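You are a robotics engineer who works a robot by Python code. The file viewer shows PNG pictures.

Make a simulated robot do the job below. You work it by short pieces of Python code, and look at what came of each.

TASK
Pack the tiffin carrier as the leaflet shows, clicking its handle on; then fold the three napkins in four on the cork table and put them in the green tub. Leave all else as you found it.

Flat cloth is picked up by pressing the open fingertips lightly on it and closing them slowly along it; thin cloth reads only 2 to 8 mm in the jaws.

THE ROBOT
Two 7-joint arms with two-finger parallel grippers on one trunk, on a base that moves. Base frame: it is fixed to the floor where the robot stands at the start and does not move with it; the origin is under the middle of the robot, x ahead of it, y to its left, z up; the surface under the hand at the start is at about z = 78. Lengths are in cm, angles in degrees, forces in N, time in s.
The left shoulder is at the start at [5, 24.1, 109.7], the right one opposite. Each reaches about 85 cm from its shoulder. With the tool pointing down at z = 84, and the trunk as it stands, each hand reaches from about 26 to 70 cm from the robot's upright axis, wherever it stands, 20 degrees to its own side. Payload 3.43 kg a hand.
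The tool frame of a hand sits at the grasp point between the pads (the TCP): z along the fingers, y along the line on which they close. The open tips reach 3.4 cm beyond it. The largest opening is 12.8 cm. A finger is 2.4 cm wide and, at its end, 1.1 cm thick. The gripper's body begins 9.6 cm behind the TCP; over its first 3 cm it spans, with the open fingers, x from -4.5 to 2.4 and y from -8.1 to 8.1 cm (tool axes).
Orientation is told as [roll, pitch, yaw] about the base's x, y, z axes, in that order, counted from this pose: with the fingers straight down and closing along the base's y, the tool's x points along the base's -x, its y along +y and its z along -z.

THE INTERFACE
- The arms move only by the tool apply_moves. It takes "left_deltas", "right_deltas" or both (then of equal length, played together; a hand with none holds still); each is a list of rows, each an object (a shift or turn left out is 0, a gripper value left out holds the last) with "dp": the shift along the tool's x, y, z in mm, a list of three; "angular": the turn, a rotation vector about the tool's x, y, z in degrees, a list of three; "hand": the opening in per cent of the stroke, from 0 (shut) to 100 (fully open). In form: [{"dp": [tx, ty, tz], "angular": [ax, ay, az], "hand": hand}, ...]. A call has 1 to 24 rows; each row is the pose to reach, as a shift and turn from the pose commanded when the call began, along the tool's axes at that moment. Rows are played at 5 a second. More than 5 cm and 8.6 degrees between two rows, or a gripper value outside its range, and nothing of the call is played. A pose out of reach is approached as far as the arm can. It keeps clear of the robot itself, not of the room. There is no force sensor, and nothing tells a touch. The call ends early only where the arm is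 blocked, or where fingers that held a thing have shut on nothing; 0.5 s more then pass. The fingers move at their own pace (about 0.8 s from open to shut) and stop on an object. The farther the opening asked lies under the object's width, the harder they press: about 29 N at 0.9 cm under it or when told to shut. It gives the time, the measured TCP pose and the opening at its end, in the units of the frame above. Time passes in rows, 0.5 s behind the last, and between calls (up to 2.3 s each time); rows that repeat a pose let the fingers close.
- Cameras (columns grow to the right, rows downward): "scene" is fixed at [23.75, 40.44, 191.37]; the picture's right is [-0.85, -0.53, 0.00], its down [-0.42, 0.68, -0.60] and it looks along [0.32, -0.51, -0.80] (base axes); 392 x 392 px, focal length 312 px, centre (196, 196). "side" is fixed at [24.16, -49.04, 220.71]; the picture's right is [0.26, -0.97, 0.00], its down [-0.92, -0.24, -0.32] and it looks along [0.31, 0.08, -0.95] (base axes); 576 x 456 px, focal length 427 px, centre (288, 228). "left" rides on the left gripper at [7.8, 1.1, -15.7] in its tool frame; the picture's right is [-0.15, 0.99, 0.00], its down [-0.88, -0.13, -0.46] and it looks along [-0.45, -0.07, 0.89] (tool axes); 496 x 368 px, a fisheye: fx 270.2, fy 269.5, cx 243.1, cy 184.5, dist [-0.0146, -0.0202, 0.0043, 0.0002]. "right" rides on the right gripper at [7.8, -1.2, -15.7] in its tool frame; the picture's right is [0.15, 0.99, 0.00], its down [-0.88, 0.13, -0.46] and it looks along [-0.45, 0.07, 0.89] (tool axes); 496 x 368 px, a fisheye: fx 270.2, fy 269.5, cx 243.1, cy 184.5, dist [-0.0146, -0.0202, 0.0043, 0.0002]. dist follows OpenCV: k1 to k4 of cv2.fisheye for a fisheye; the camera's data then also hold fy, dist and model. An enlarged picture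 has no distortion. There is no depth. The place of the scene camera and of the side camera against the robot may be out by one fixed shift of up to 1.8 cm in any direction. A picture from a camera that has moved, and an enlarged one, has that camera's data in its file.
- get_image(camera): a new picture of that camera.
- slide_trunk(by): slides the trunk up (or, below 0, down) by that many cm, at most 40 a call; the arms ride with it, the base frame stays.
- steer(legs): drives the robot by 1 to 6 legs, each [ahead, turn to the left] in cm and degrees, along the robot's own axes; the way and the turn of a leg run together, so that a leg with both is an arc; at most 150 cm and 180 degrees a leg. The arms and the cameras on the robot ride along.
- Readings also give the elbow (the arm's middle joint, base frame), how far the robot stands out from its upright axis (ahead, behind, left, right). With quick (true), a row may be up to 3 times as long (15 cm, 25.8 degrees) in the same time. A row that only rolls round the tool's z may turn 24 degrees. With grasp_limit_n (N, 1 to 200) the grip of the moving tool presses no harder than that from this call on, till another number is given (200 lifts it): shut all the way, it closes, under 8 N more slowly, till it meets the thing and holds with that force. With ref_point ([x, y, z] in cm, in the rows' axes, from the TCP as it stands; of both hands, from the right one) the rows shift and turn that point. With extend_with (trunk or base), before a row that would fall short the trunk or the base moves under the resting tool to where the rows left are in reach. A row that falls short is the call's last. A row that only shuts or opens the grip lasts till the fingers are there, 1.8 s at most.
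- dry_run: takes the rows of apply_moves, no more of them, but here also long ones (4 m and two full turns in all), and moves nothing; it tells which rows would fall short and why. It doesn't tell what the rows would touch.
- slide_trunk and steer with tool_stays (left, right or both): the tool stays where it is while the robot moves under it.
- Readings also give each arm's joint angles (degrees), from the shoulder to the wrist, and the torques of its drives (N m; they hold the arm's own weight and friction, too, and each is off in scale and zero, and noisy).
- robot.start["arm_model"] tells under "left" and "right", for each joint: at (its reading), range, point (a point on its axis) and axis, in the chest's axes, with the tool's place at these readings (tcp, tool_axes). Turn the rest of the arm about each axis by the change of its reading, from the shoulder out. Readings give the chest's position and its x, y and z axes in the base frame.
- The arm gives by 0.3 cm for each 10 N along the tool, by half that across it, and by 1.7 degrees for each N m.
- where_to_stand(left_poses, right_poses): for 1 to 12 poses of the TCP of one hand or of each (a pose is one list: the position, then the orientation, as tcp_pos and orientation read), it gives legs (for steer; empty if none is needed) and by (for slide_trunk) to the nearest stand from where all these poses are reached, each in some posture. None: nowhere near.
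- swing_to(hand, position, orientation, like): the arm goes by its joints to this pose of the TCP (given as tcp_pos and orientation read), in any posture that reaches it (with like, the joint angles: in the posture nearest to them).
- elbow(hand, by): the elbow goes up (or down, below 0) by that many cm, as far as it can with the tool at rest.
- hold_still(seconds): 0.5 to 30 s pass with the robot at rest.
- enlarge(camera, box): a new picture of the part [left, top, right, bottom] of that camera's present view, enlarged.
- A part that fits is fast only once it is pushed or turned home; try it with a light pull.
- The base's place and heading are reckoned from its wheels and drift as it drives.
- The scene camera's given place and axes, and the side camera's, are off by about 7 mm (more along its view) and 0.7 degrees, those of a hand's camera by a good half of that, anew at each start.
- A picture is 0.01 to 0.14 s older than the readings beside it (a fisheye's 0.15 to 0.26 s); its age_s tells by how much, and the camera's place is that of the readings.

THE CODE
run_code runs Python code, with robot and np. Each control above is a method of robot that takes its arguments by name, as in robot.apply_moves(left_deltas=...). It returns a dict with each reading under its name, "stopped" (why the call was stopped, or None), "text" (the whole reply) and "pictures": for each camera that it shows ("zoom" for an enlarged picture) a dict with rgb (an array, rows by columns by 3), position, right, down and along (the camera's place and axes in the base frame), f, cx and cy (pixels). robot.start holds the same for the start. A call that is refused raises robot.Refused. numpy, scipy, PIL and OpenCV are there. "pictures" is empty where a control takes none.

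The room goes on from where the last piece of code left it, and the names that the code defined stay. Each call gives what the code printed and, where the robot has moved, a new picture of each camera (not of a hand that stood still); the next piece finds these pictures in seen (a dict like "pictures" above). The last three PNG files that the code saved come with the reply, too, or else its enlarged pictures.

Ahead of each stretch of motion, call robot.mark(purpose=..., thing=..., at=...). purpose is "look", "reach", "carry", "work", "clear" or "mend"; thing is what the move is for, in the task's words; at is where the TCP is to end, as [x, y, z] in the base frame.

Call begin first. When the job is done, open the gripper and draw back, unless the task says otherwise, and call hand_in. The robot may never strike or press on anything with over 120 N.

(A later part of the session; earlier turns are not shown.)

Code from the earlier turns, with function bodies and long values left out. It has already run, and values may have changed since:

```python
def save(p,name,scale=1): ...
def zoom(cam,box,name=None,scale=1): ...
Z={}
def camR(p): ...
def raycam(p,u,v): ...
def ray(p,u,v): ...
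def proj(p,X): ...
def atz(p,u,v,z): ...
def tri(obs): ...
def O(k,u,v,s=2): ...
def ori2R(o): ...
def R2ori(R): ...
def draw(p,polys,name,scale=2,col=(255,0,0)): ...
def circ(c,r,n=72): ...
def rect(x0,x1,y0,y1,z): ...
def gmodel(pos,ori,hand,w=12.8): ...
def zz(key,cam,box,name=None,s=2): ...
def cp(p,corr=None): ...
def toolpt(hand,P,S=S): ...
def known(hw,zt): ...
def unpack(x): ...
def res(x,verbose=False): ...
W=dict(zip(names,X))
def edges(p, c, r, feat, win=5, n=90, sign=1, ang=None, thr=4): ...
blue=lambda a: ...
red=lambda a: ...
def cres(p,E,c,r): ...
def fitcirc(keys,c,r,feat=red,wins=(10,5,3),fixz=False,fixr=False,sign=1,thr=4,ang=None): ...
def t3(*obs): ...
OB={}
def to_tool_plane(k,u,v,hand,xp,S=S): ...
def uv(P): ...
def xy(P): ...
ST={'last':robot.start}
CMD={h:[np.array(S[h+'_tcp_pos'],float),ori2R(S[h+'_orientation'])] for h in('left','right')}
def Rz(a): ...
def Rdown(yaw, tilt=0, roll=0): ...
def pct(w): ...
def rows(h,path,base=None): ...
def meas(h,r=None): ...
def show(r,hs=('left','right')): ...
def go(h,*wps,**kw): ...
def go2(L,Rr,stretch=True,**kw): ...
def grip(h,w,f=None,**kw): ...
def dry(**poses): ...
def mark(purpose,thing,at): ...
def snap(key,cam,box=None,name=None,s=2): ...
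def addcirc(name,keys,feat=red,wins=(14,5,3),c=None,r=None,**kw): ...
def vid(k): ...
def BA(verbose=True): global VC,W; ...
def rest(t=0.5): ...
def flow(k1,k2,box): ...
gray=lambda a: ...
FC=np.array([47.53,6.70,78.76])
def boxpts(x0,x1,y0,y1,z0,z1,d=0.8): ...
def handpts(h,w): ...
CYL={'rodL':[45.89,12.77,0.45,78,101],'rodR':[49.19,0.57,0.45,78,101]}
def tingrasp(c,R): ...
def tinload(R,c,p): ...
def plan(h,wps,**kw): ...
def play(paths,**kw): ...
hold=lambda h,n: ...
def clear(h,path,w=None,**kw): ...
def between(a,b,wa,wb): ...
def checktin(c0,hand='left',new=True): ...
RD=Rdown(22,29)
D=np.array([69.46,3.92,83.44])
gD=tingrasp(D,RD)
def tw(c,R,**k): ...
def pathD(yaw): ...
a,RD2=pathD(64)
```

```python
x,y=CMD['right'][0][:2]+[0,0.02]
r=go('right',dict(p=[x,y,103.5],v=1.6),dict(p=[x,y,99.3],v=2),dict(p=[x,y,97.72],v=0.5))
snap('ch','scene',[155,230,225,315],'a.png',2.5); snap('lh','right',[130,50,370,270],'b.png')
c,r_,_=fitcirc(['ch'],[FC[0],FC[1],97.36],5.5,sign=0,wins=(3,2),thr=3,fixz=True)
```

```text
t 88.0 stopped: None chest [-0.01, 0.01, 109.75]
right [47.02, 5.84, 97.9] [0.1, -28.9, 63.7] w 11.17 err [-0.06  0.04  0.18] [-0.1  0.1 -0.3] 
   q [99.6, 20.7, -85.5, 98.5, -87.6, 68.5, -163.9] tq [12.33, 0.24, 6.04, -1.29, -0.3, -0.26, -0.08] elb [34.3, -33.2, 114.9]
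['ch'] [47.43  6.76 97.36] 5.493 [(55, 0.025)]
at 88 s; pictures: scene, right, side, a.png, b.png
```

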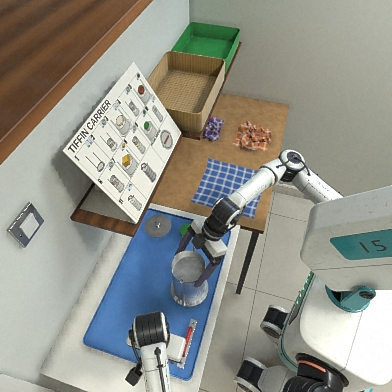

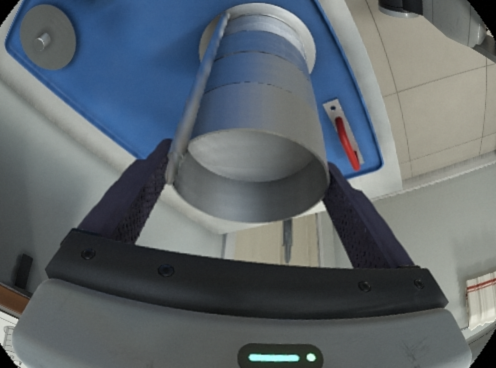

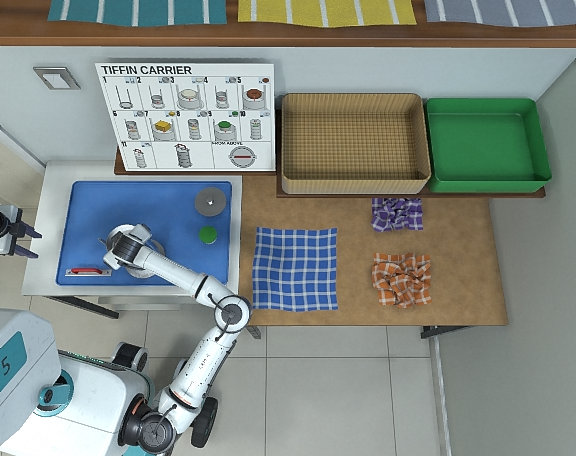

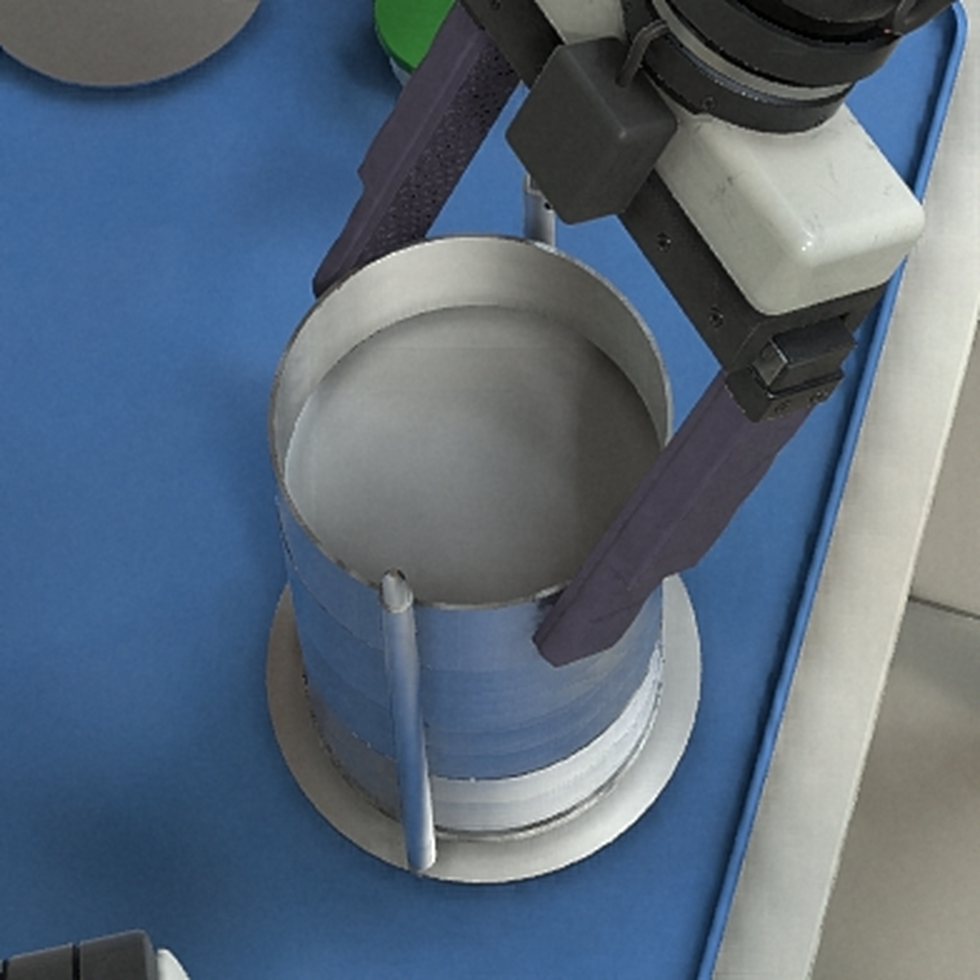

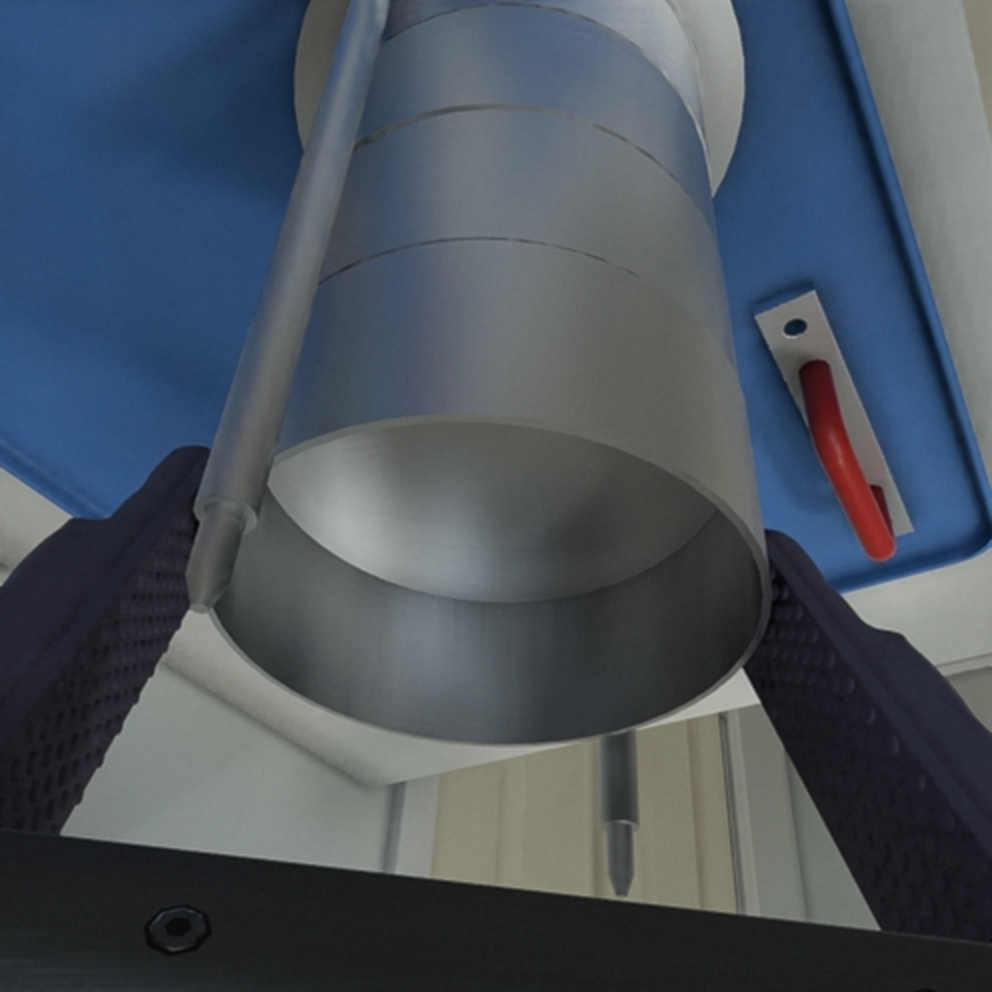

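```python
G=np.array([60.45,-11.83,81.25]); RG=Rdown(20); CYL['stack'][4]=97.4
mark('clear','fourth tin',[46,3,106])
grip('right',12.8,quiet=True)
p0=CMD['right'][0]
a=plan('right',[dict(p=p0+[-0.4,-0.8,7.8],v=3),dict(p=[50,-3.5,106.8],R=Rdown(52,22)),dict(p=[57,-11,100],R=Rdown(33,9)),dict(p=[G[0],G[1],91],R=RG,w=7.6),dict(p=[G[0],G[1],87],v=2.5)],smooth=0.5)
clear('right',a+[(np.array([G[0],G[1],82.6]),RG,None)])
d=dry(right=[(p,R) for p,R,g in a]+[([G[0],G[1],82.6],RG)])
assert 'every row' in d['text']
mark('reach','green pot',[G[0],G[1],82.6])
r=play({'right':a})
snap('rG','right',[130,60,370,260],'a.png'); snap('ch','scene',[155,230,225,315],'b.png',2.5)
print(fitcirc(['rG'],G,3.06,feat=lambda a:a[...,2]-a[...,1],wins=(4,3),fixz=True)[0])
c,r_,_=fitcirc(['ch'],[FC[0],FC[1],97.36],5.5,sign=0,wins=(3,2),thr=3,fixz=True)
```

```text
right 14 {'shelf1': (3.1, 11), 'rodL': (3.5, 0), 'rodR': (1.3, 5), 'stack': (0.8, 0)}
every row is in reach
t 92.0 stopped: None chest [0.01, 0.02, 109.73]
right [60.47, -11.83, 86.97] [0.0, 0.0, 19.7] w 9.27 err [ 0.02  0.   -0.03] [ 0.   0.  -0.3] 
   q [93.5, 12.4, -96.2, 51.0, -83.9, 87.9, -161.5] tq [16.98, 0.35, 5.3, -0.57, -0.08, -0.09, 0.05] elb [35.7, -28.8, 111.4]
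['rG'] [ 60.55 -11.86  81.25] 3.053 [(90, 0.014)]
[ 60.55 -11.86  81.25]
['ch'] [47.55  6.75 97.36] 5.418 [(73, 0.009)]
at 93 s; pictures: scene, right, side, a.png, b.png
```

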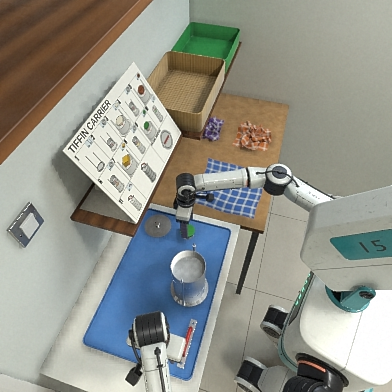

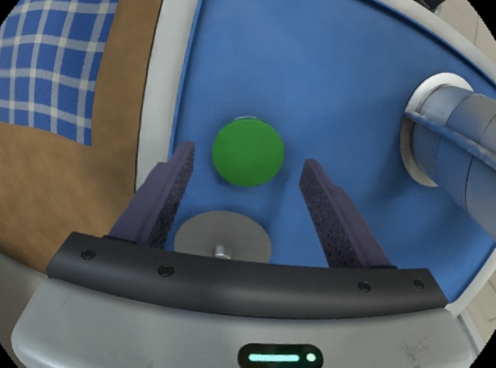

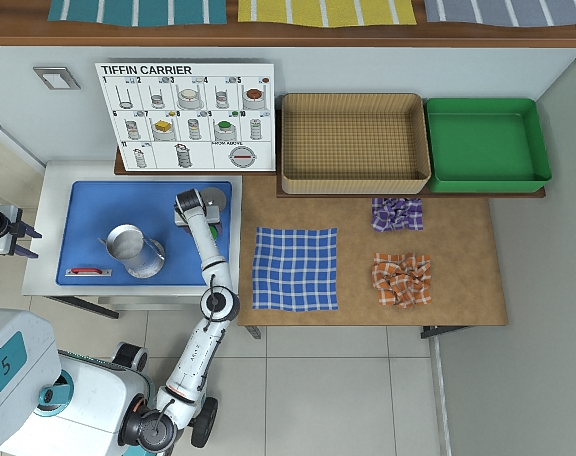

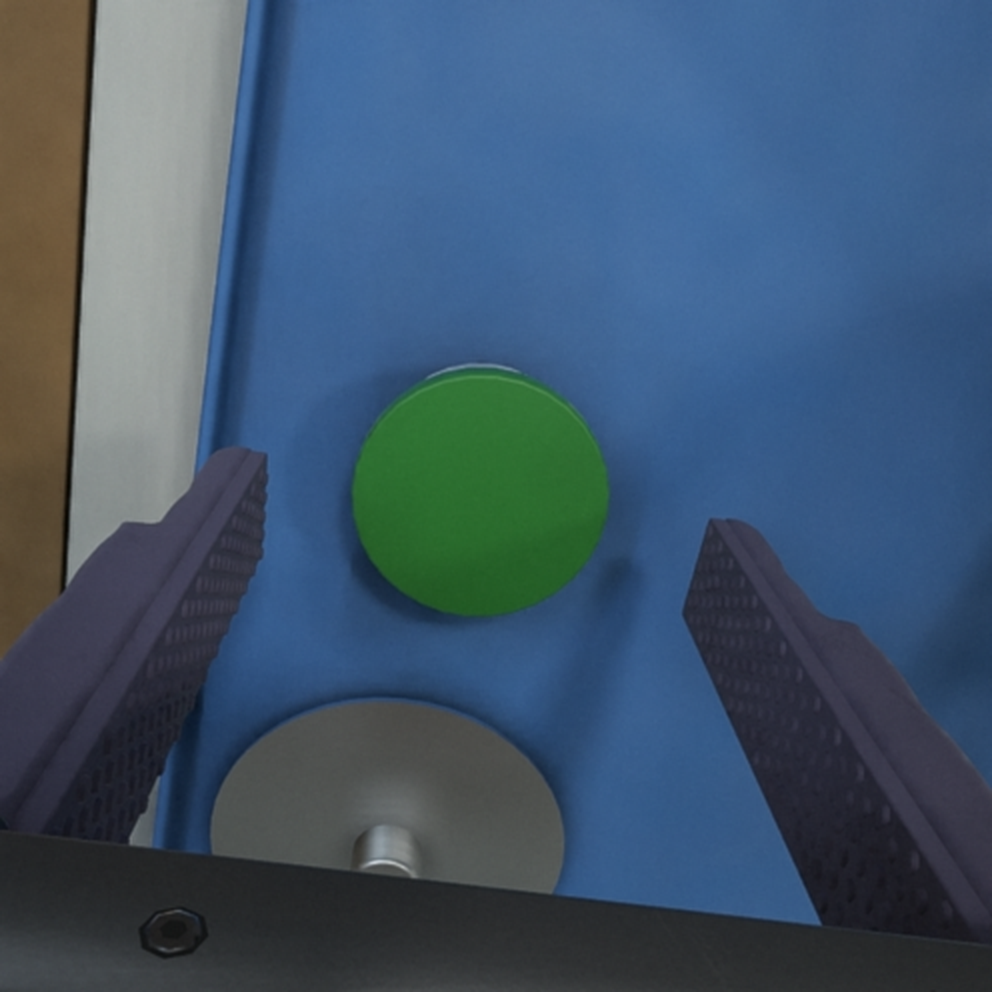

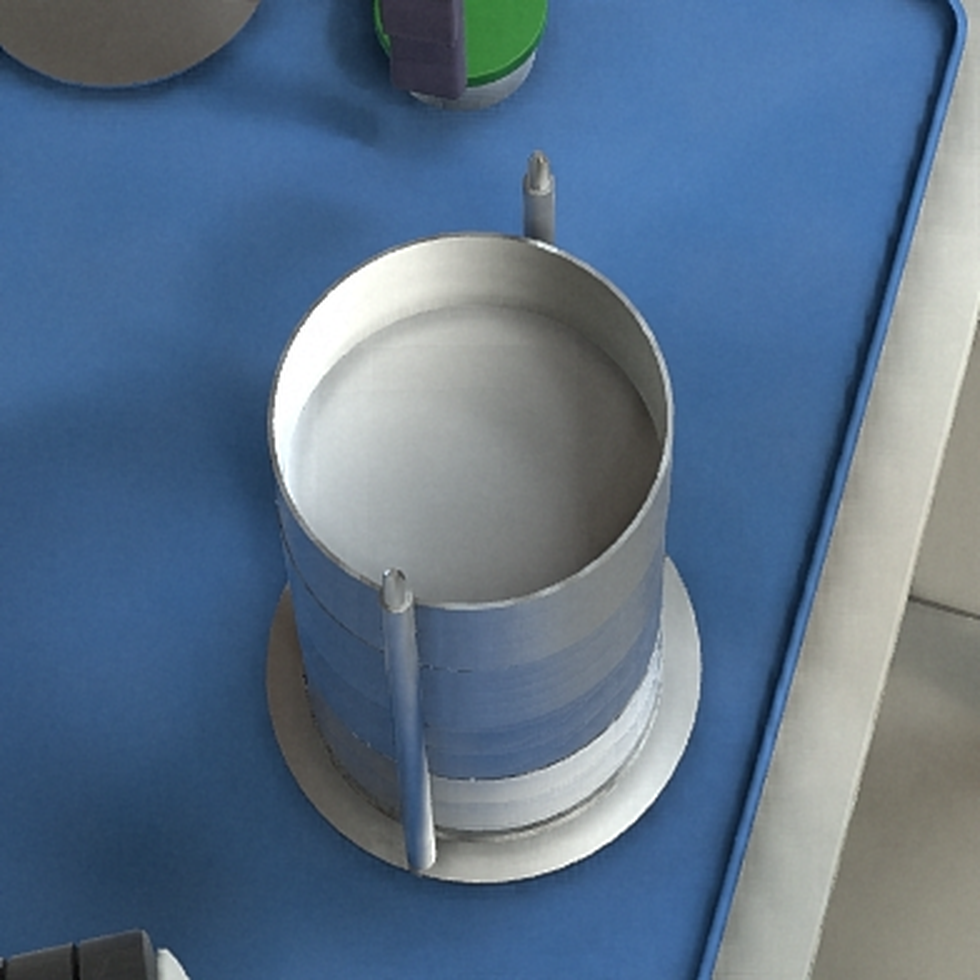

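```python
G=np.array([60.5,-11.85,81.25])
go('right',dict(p=[G[0],G[1],82.9],v=1.5),quiet=True)
r=grip('right',0,5)
assert 5.4<r['right_width']<6.5
a=plan('right',[dict(p=[G[0]-0.3,G[1],88],v=2.8),dict(p=[57,-7.5,103],v=4),dict(p=[54,-3,107.7],v=3.8),dict(p=[49,5,107.7],v=3.5),dict(p=[FC[0],FC[1],105],v=3),dict(p=[FC[0],FC[1],98.7],v=1.8),dict(p=[FC[0],FC[1],97.63],v=0.7)],smooth=0.5)
st=CYL.pop('stack'); clear('right',a,w=6.1,load=np.vstack([circ([0,0,z],3.1) for z in(1.6,3,4.5)])); CYL['stack']=st
mark('carry','green pot',[FC[0],FC[1],97.6])
r=play({'right':a})
snap('rh','right',[130,60,370,260],'a.png')
```

```text
t 96.3 stopped: None chest [0.0, -0.0, 109.73]
right [60.42, -11.84, 82.88] [0.0, -0.1, 19.7] w 5.89 err [-0.08  0.01 -0.02] [ 0.  -0.1 -0.3] 
   q [89.8, 12.3, -97.3, 50.8, -85.6, 84.1, -161.4] tq [17.83, -0.69, 4.54, -0.42, -0.09, 0.02, 0.0] elb [35.7, -28.8, 109.4]
right 19 {'shelf1': (3.2, 0), 'rodL': (1.2, 15), 'rodR': (1.3, 18), 'load-shelf1': (9.9, 7), 'load-rodL': (2.7, 13), 'load-rodR': (2.0, 11)}
t 100.5 stopped: None chest [0.0, -0.0, 109.72]
right [47.53, 6.66, 97.64] [0.2, -0.1, 20.1] w 5.89 err [-0.   -0.04  0.01] [ 0.2 -0.   0.1] 
   q [106.2, -3.1, -91.6, 64.6, -74.2, 94.5, -132.0] tq [14.31, 2.23, 5.46, -1.23, -0.22, -0.2, 0.04] elb [34.6, -20.4, 118.3]
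at 101 s; pictures: scene, right, side, a.png
```

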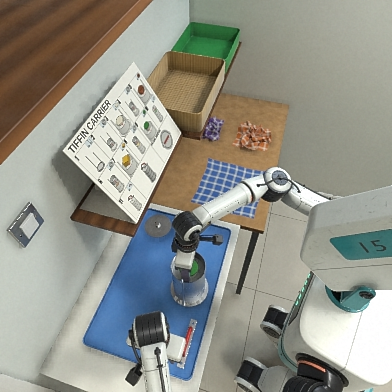

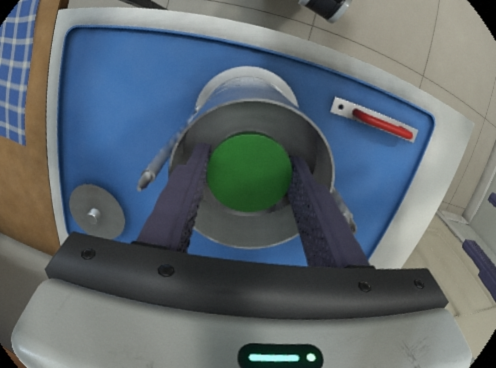

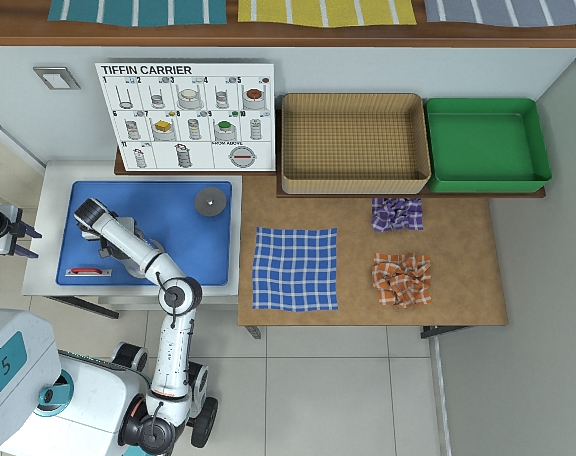

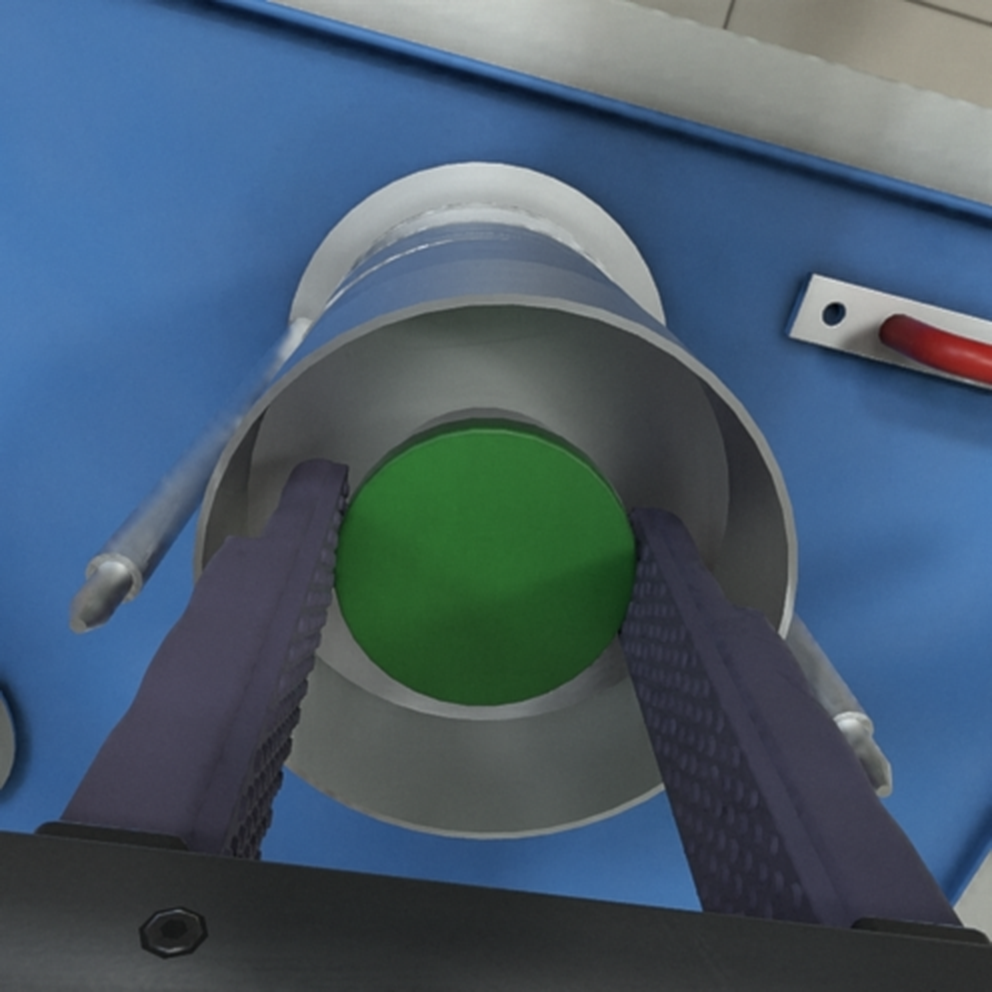

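```python
mark('clear','green pot',[FC[0],FC[1],105])
grip('right',6.9)
c,r_,_=fitcirc(['rLid','s7','c4','rf'],*OB['lid'],feat=blue,wins=(4,3))
for k in ['rLid','s7','c4','rG']: fitcirc([k],c,r_,feat=blue,wins=(4,3),fixz=True)
LID=c
K=t3(('rLid',546,667),('s7',543,302),('c4',826,437),('rf',877,1037)); print(K)
for k in('rLid','s7'): draw(cp(Z[k]),[circ([c[0],c[1],K[0][2]],1.05),circ(c,1.05),circ(c,r_)],'a.png' if k=='s7' else 'b.png')
```

```text
t 101.3 stopped: None chest [0.0, -0.0, 109.72]
right [47.53, 6.66, 97.62] [0.2, -0.1, 20.1] w 6.92 err [-0.   -0.04 -0.01] [ 0.2 -0.   0.1] 
   q [106.1, -3.1, -91.6, 64.6, -74.3, 94.5, -132.0] tq [15.38, 0.69, 5.55, -1.86, -0.11, 0.03, -0.05] elb [34.6, -20.4, 118.2]
['rLid', 's7', 'c4', 'rf'] [72.8  -8.29 79.2 ] 5.573 [(59, 0.054), (90, 0.029), (79, 0.027), (90, 0.043)]
['rLid'] [72.88 -8.23 79.2 ] 5.56 [(86, 0.003)]
['s7'] [72.76 -8.28 79.2 ] 5.58 [(90, 0.007)]
['c4'] [72.79 -8.25 79.2 ] 5.588 [(79, 0.02)]
['rG'] [72.86 -8.33 79.2 ] 5.568 [(51, 0.002)]
(array([72.83, -8.27, 80.67]), array([0.06, 0.01, 0.18, 0.13]))
at 101 s; pictures: scene, right, side, b.png, a.png
```

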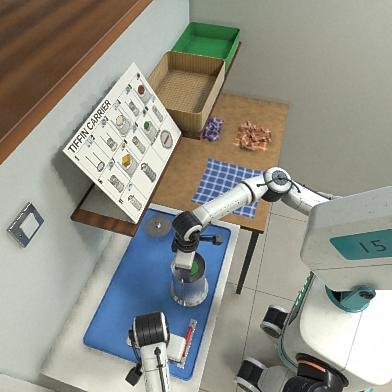

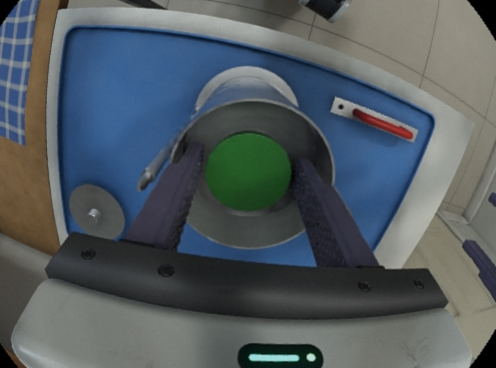

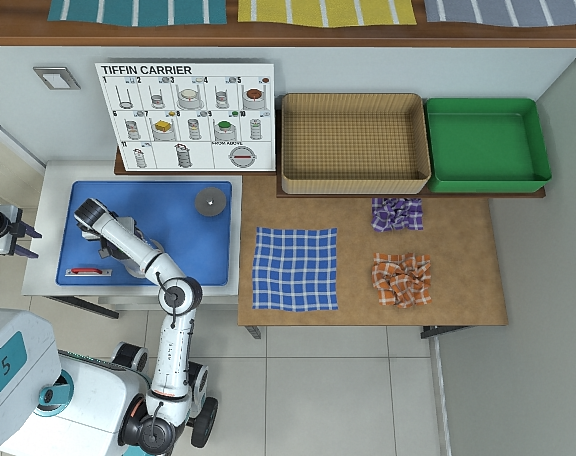

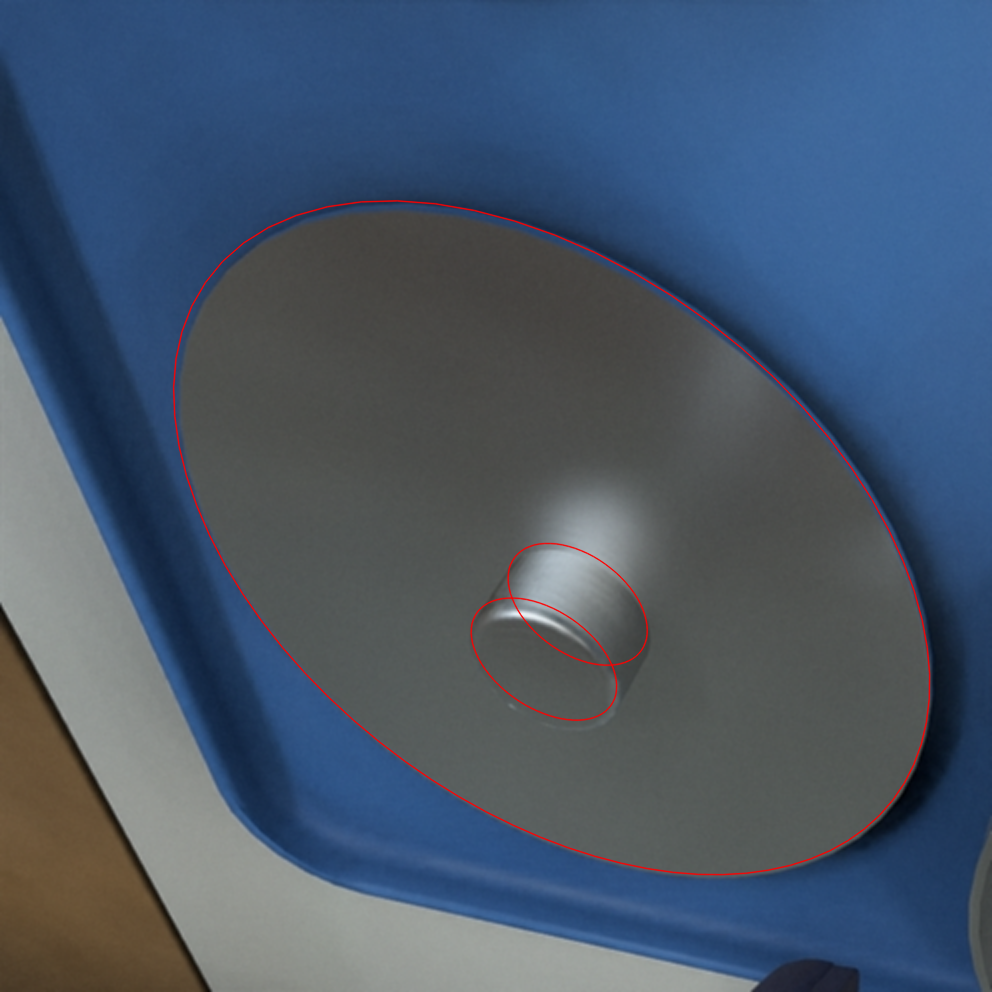

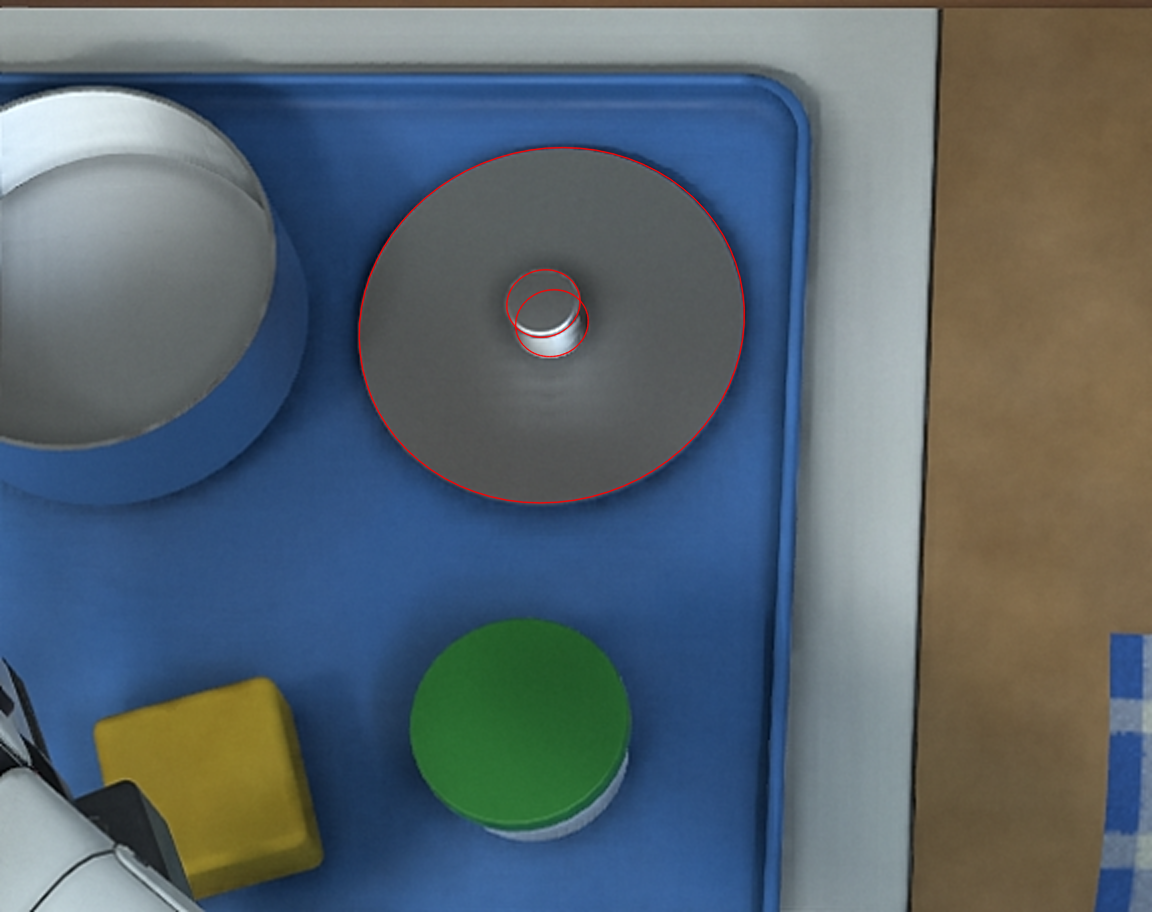

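```python
LID=np.array([72.84,-8.26,79.2]); RK=Rdown(17,26)
gK=np.array([LID[0],LID[1],79.57])-3.4*RK[:,2]-0.75*RK[:,0]; print(gK,(gK+RK@[1.2,0,3.4]))
preK=gK+[0,0,3]-1.5*RK[:,2]
a=plan('right',[dict(p=[FC[0],FC[1],104.8],v=2.8),dict(p=[51.5,3.5,106.5],R=Rdown(19,6)),dict(p=[61,-5,101],R=Rdown(18,19),w=4.5),dict(p=[68,-8.7,92],R=Rdown(17,25)),dict(p=preK,R=RK,v=3)],smooth=0.5)
clear('right',a[3:]+[(gK,RK,None)])
d=dry(right=[(p,R) for p,R,g in a]+[(gK,RK)])
assert 'every row' in d['text']
mark('reach','lid',gK)
r=play({'right':a},grasp_limit_n=20); rest()
snap('rK','right',[130,30,370,230])
c=fitcirc(['rK'],LID,5.57,feat=blue,wins=(5,3),fixz=True)[0]
draw(cp(Z['rK']),[circ(c+[0,0,1.5],1.05),circ(c,1.05),circ(c,5.57)],'a.png')
```

```text
[72.06 -8.5  82.95] [72.45 -8.38 79.37]
right 11 {'shelf1': (2.0, 9), 'rodL': (4.9, 0), 'rodR': (1.9, 0), 'stack': (4.0, 2)}
every row is in reach
t 104.4 stopped: None chest [-0.01, -0.0, 109.72]
right [71.4, -8.67, 87.33] [-0.1, -25.9, 17.1] w 4.48 err [-0.03  0.02  0.03] [-0.1  0.1  0.1] 
   q [90.8, 9.6, -95.3, 45.0, -94.7, 62.5, -159.4] tq [17.71, -0.61, 4.54, -0.36, -0.31, -0.54, 0.07] elb [35.9, -27.3, 110.0]
['rK'] [72.91 -8.28 79.2 ] 5.563 [(84, 0.002)]
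at 105 s; pictures: scene, right, side, a.png
```

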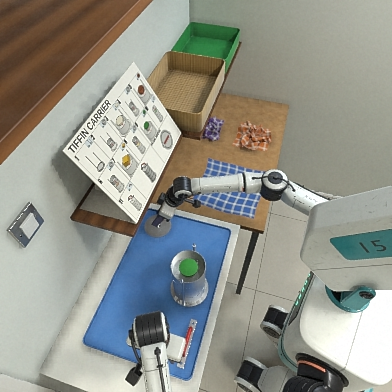

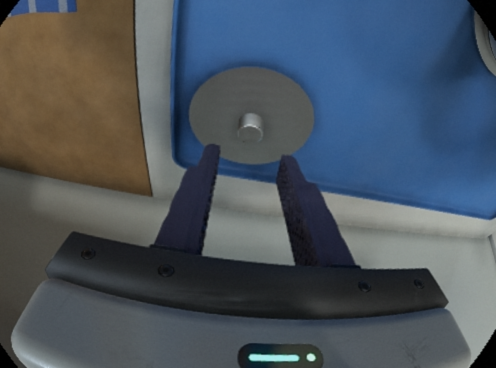

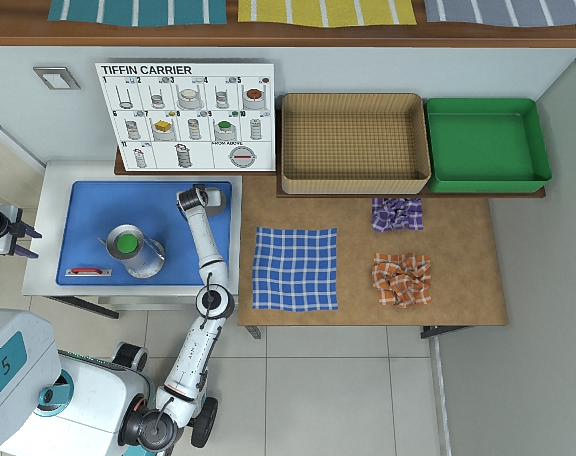

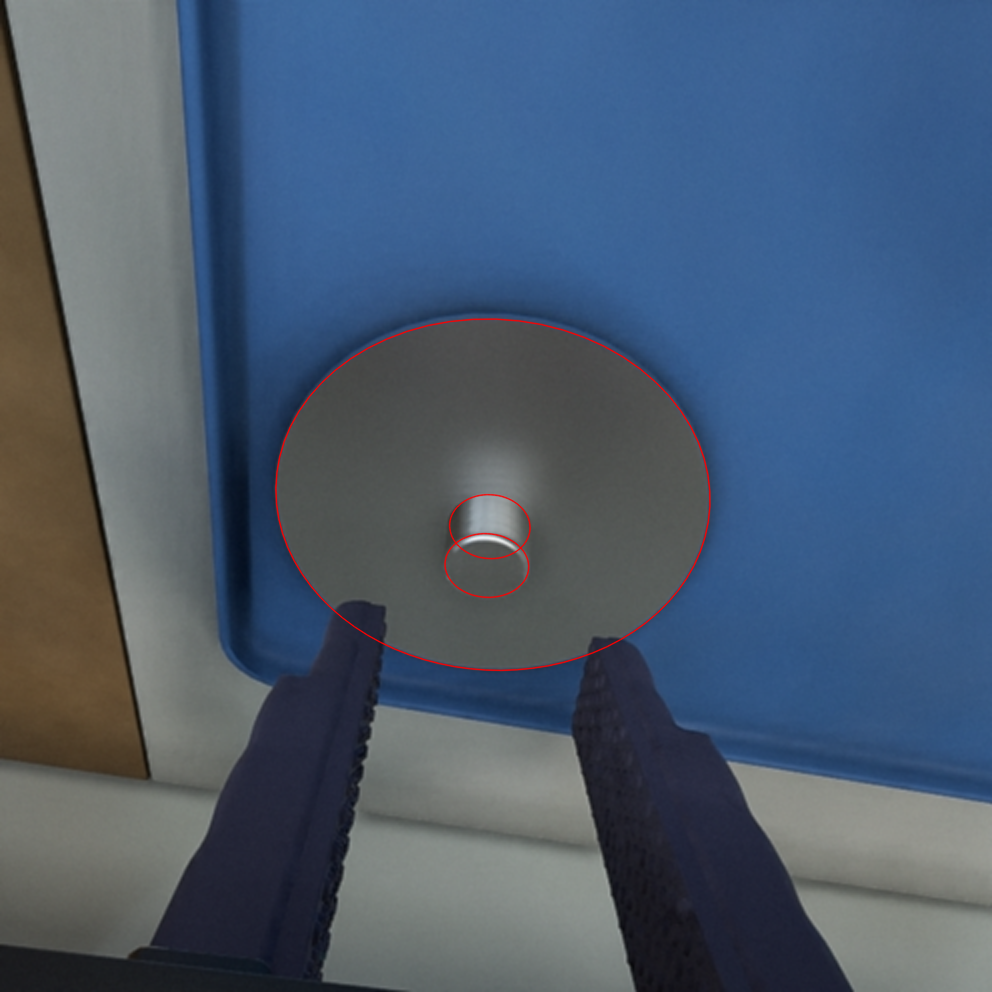

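```python
LID=np.array([72.87,-8.27,79.23]); gK=np.array([LID[0],LID[1],79.6])-3.4*RK[:,2]-0.72*RK[:,0]
go('right',dict(p=gK+[0,0,1],v=1.8,w=3.6),dict(p=gK,v=0.7))
r=grip('right',0,20)
snap('rK2','right',[150,70,350,250],'a.png')
```

```text
t 106.3 stopped: None chest [0.0, -0.0, 109.72]
right [72.04, -8.51, 83.02] [-0.1, -25.9, 17.1] w 3.5 err [-0.02  0.01  0.05] [-0.1  0.1  0.1] 
   q [86.5, 6.8, -95.8, 39.3, -95.3, 58.5, -161.9] tq [18.54, -0.01, 4.32, -0.5, -0.11, -0.51, -0.06] elb [35.9, -25.8, 107.6]
t 107.3 stopped: None chest [0.0, -0.0, 109.72]
right [72.04, -8.52, 83.02] [-0.1, -25.9, 17.1] w 2.09 err [-0.02 -0.    0.05] [-0.1  0.1  0.1] 
   q [86.5, 6.9, -95.8, 39.3, -95.3, 58.5, -161.9] tq [17.8, 0.06, 4.15, -0.81, -0.22, -0.49, -0.01] elb [35.9, -25.8, 107.6]
at 107 s; pictures: scene, right, side, a.png
```

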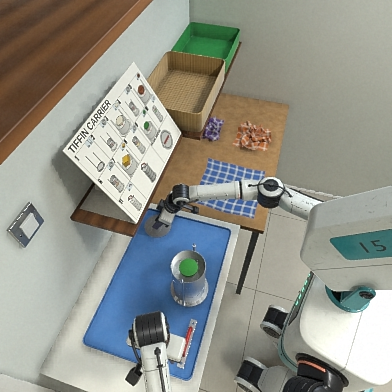

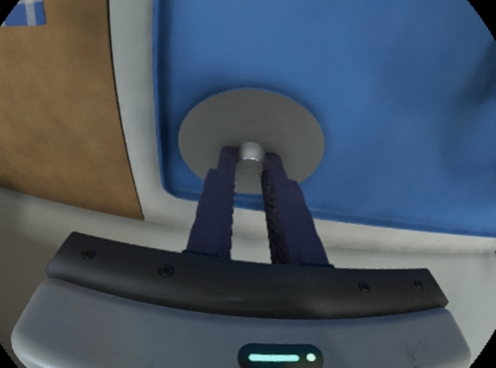

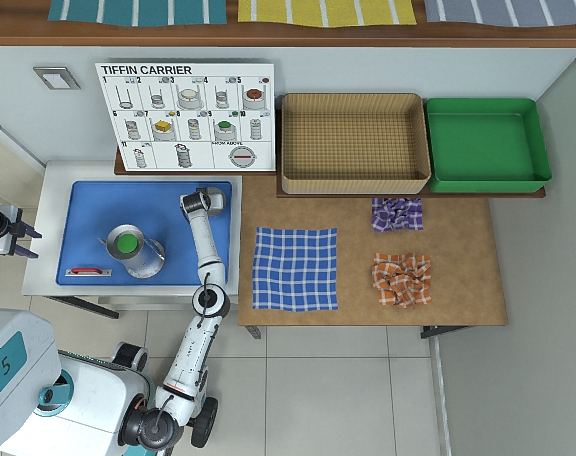

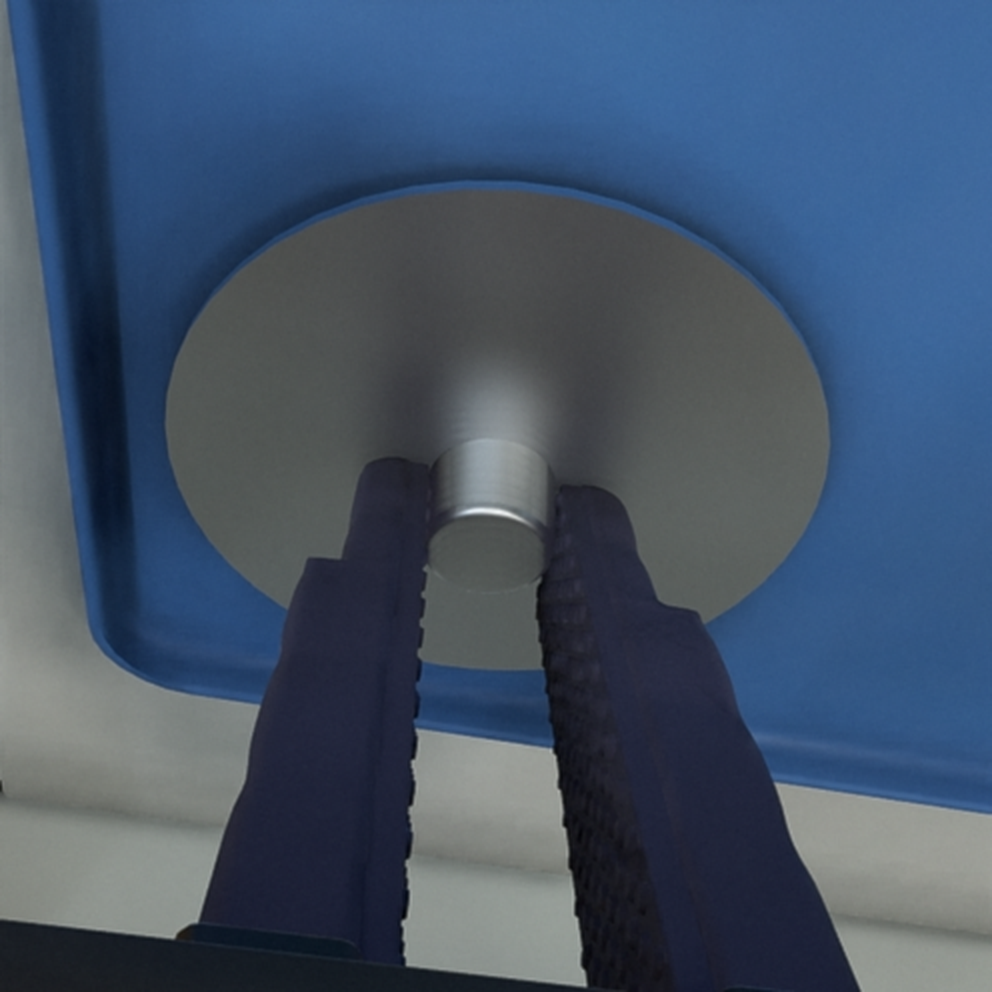

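```python
offK=CMD['right'][0]-LID
def lw(c,**k): return dict(p=np.array(c)+offK,**k)
a=plan('right',[lw(LID+[-0.5,0,3],v=2),lw([66,-7,93],v=3.8),lw([59,-2.5,103],v=3.8),lw([54,2,104.2],v=3.5),lw([FC[0],FC[1],103.2],v=3)])
load=(np.vstack([circ(LID,5.6),circ(LID-[0,0,.8],5.3)])-CMD['right'][0])@RK
clear('right',a,w=2.1,load=load)
d=dry(right=[(p,R) for p,R,g in a]+[(lw([FC[0],FC[1],97.6])['p'],RK)])
assert 'every row' in d['text']
mark('carry','lid',lw([FC[0],FC[1],97.66])['p'])
r=play({'right':a}); rest()
snap('rK3','right',[150,70,350,250],'b.png'); snap('ch','scene',[155,230,225,315])
c=fitcirc(['ch','rK3'],[FC[0],FC[1],103.2],5.57,sign=0,wins=(4,3,2),thr=3)[0]
draw(cp(Z['ch']),[circ([FC[0],FC[1],103.2],5.58),circ([FC[0],FC[1],97.38],5.58),W['tipL'],W['shL']],'a.png',2.5)
```

```text
right 15 {'shelf1': (2.1, 1), 'rodL': (4.4, 14), 'rodR': (3.4, 12), 'stack': (6.0, 14), 'load-shelf1': (6.1, 9), 'load-rodL': (1.5, 14), 'load-rodR': (1.5, 13), 'load-stack': (5.0, 14)}
every row is in reach
t 110.8 stopped: None chest [0.01, -0.0, 109.69]
right [46.74, 6.43, 106.93] [-0.1, -25.9, 17.1] w 2.09 err [ 0.02 -0.02 -0.01] [-0.1  0.1  0.1] 
   q [118.2, 7.2, -87.8, 89.9, -85.9, 85.4, -112.6] tq [12.82, 1.4, 6.19, -3.05, -0.46, -0.17, -0.09] elb [32.3, -26.0, 124.4]
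['ch', 'rK3'] [ 47.54   6.62 103.09] 5.6 [(70, 0.017), (52, 0.014)]
at 111 s; pictures: scene, right, side, b.png, a.png
```

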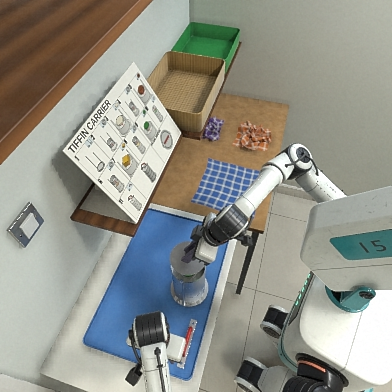

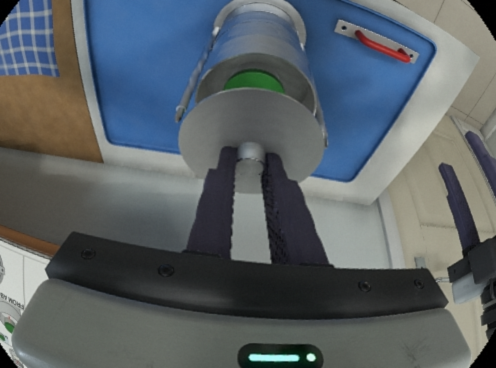

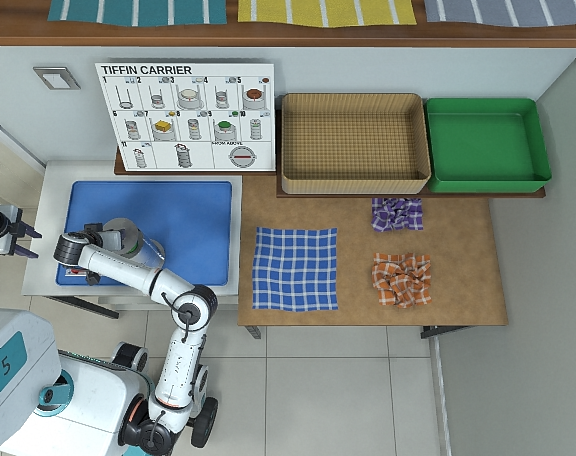

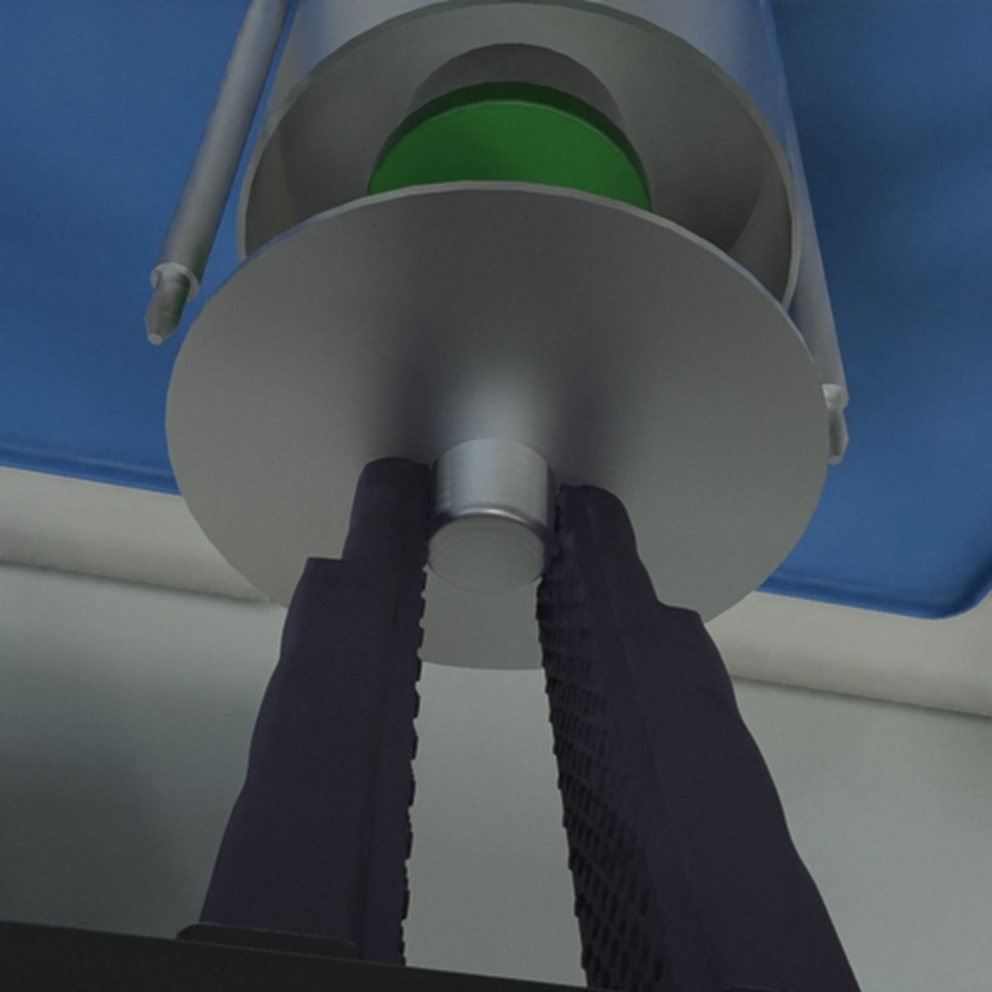

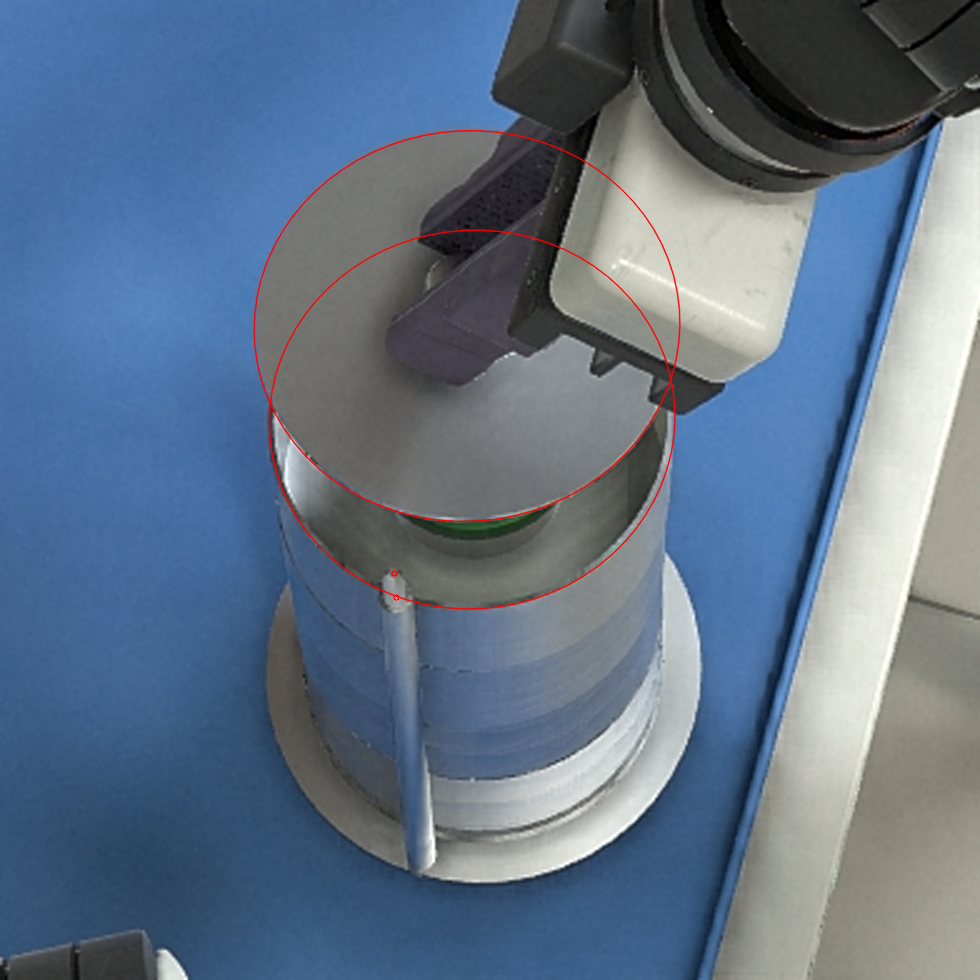

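```python
x,y=CMD['right'][0][:2]+[-0.01,0.07]
r=go('right',dict(p=[x,y,102.7],v=1.3),dict(p=[x,y,101.25],v=0.5))
snap('rK4','right',[150,50,350,250],'b.png'); snap('ch','scene',[155,230,225,315],'a.png',2.5)
c=fitcirc(['ch','rK4'],[FC[0],FC[1],97.66],5.57,sign=0,wins=(3,2),thr=3)[0]
```

```text
t 113.0 stopped: None chest [-0.01, 0.0, 109.84]
right [46.69, 6.51, 101.41] [-0.1, -26.0, 17.0] w 2.09 err [-0.02 -0.01  0.16] [-0.1 -0.  -0. ] 
   q [114.3, 7.8, -92.6, 95.4, -90.6, 80.1, -107.8] tq [11.9, 1.7, 5.42, -2.58, -0.2, -0.12, -0.1] elb [33.3, -26.3, 122.5]
['ch', 'rK4'] [47.52  6.73 97.6 ] 5.55 [(61, 0.029), (62, 0.008)]
at 113 s; pictures: scene, right, side, b.png, a.png
```

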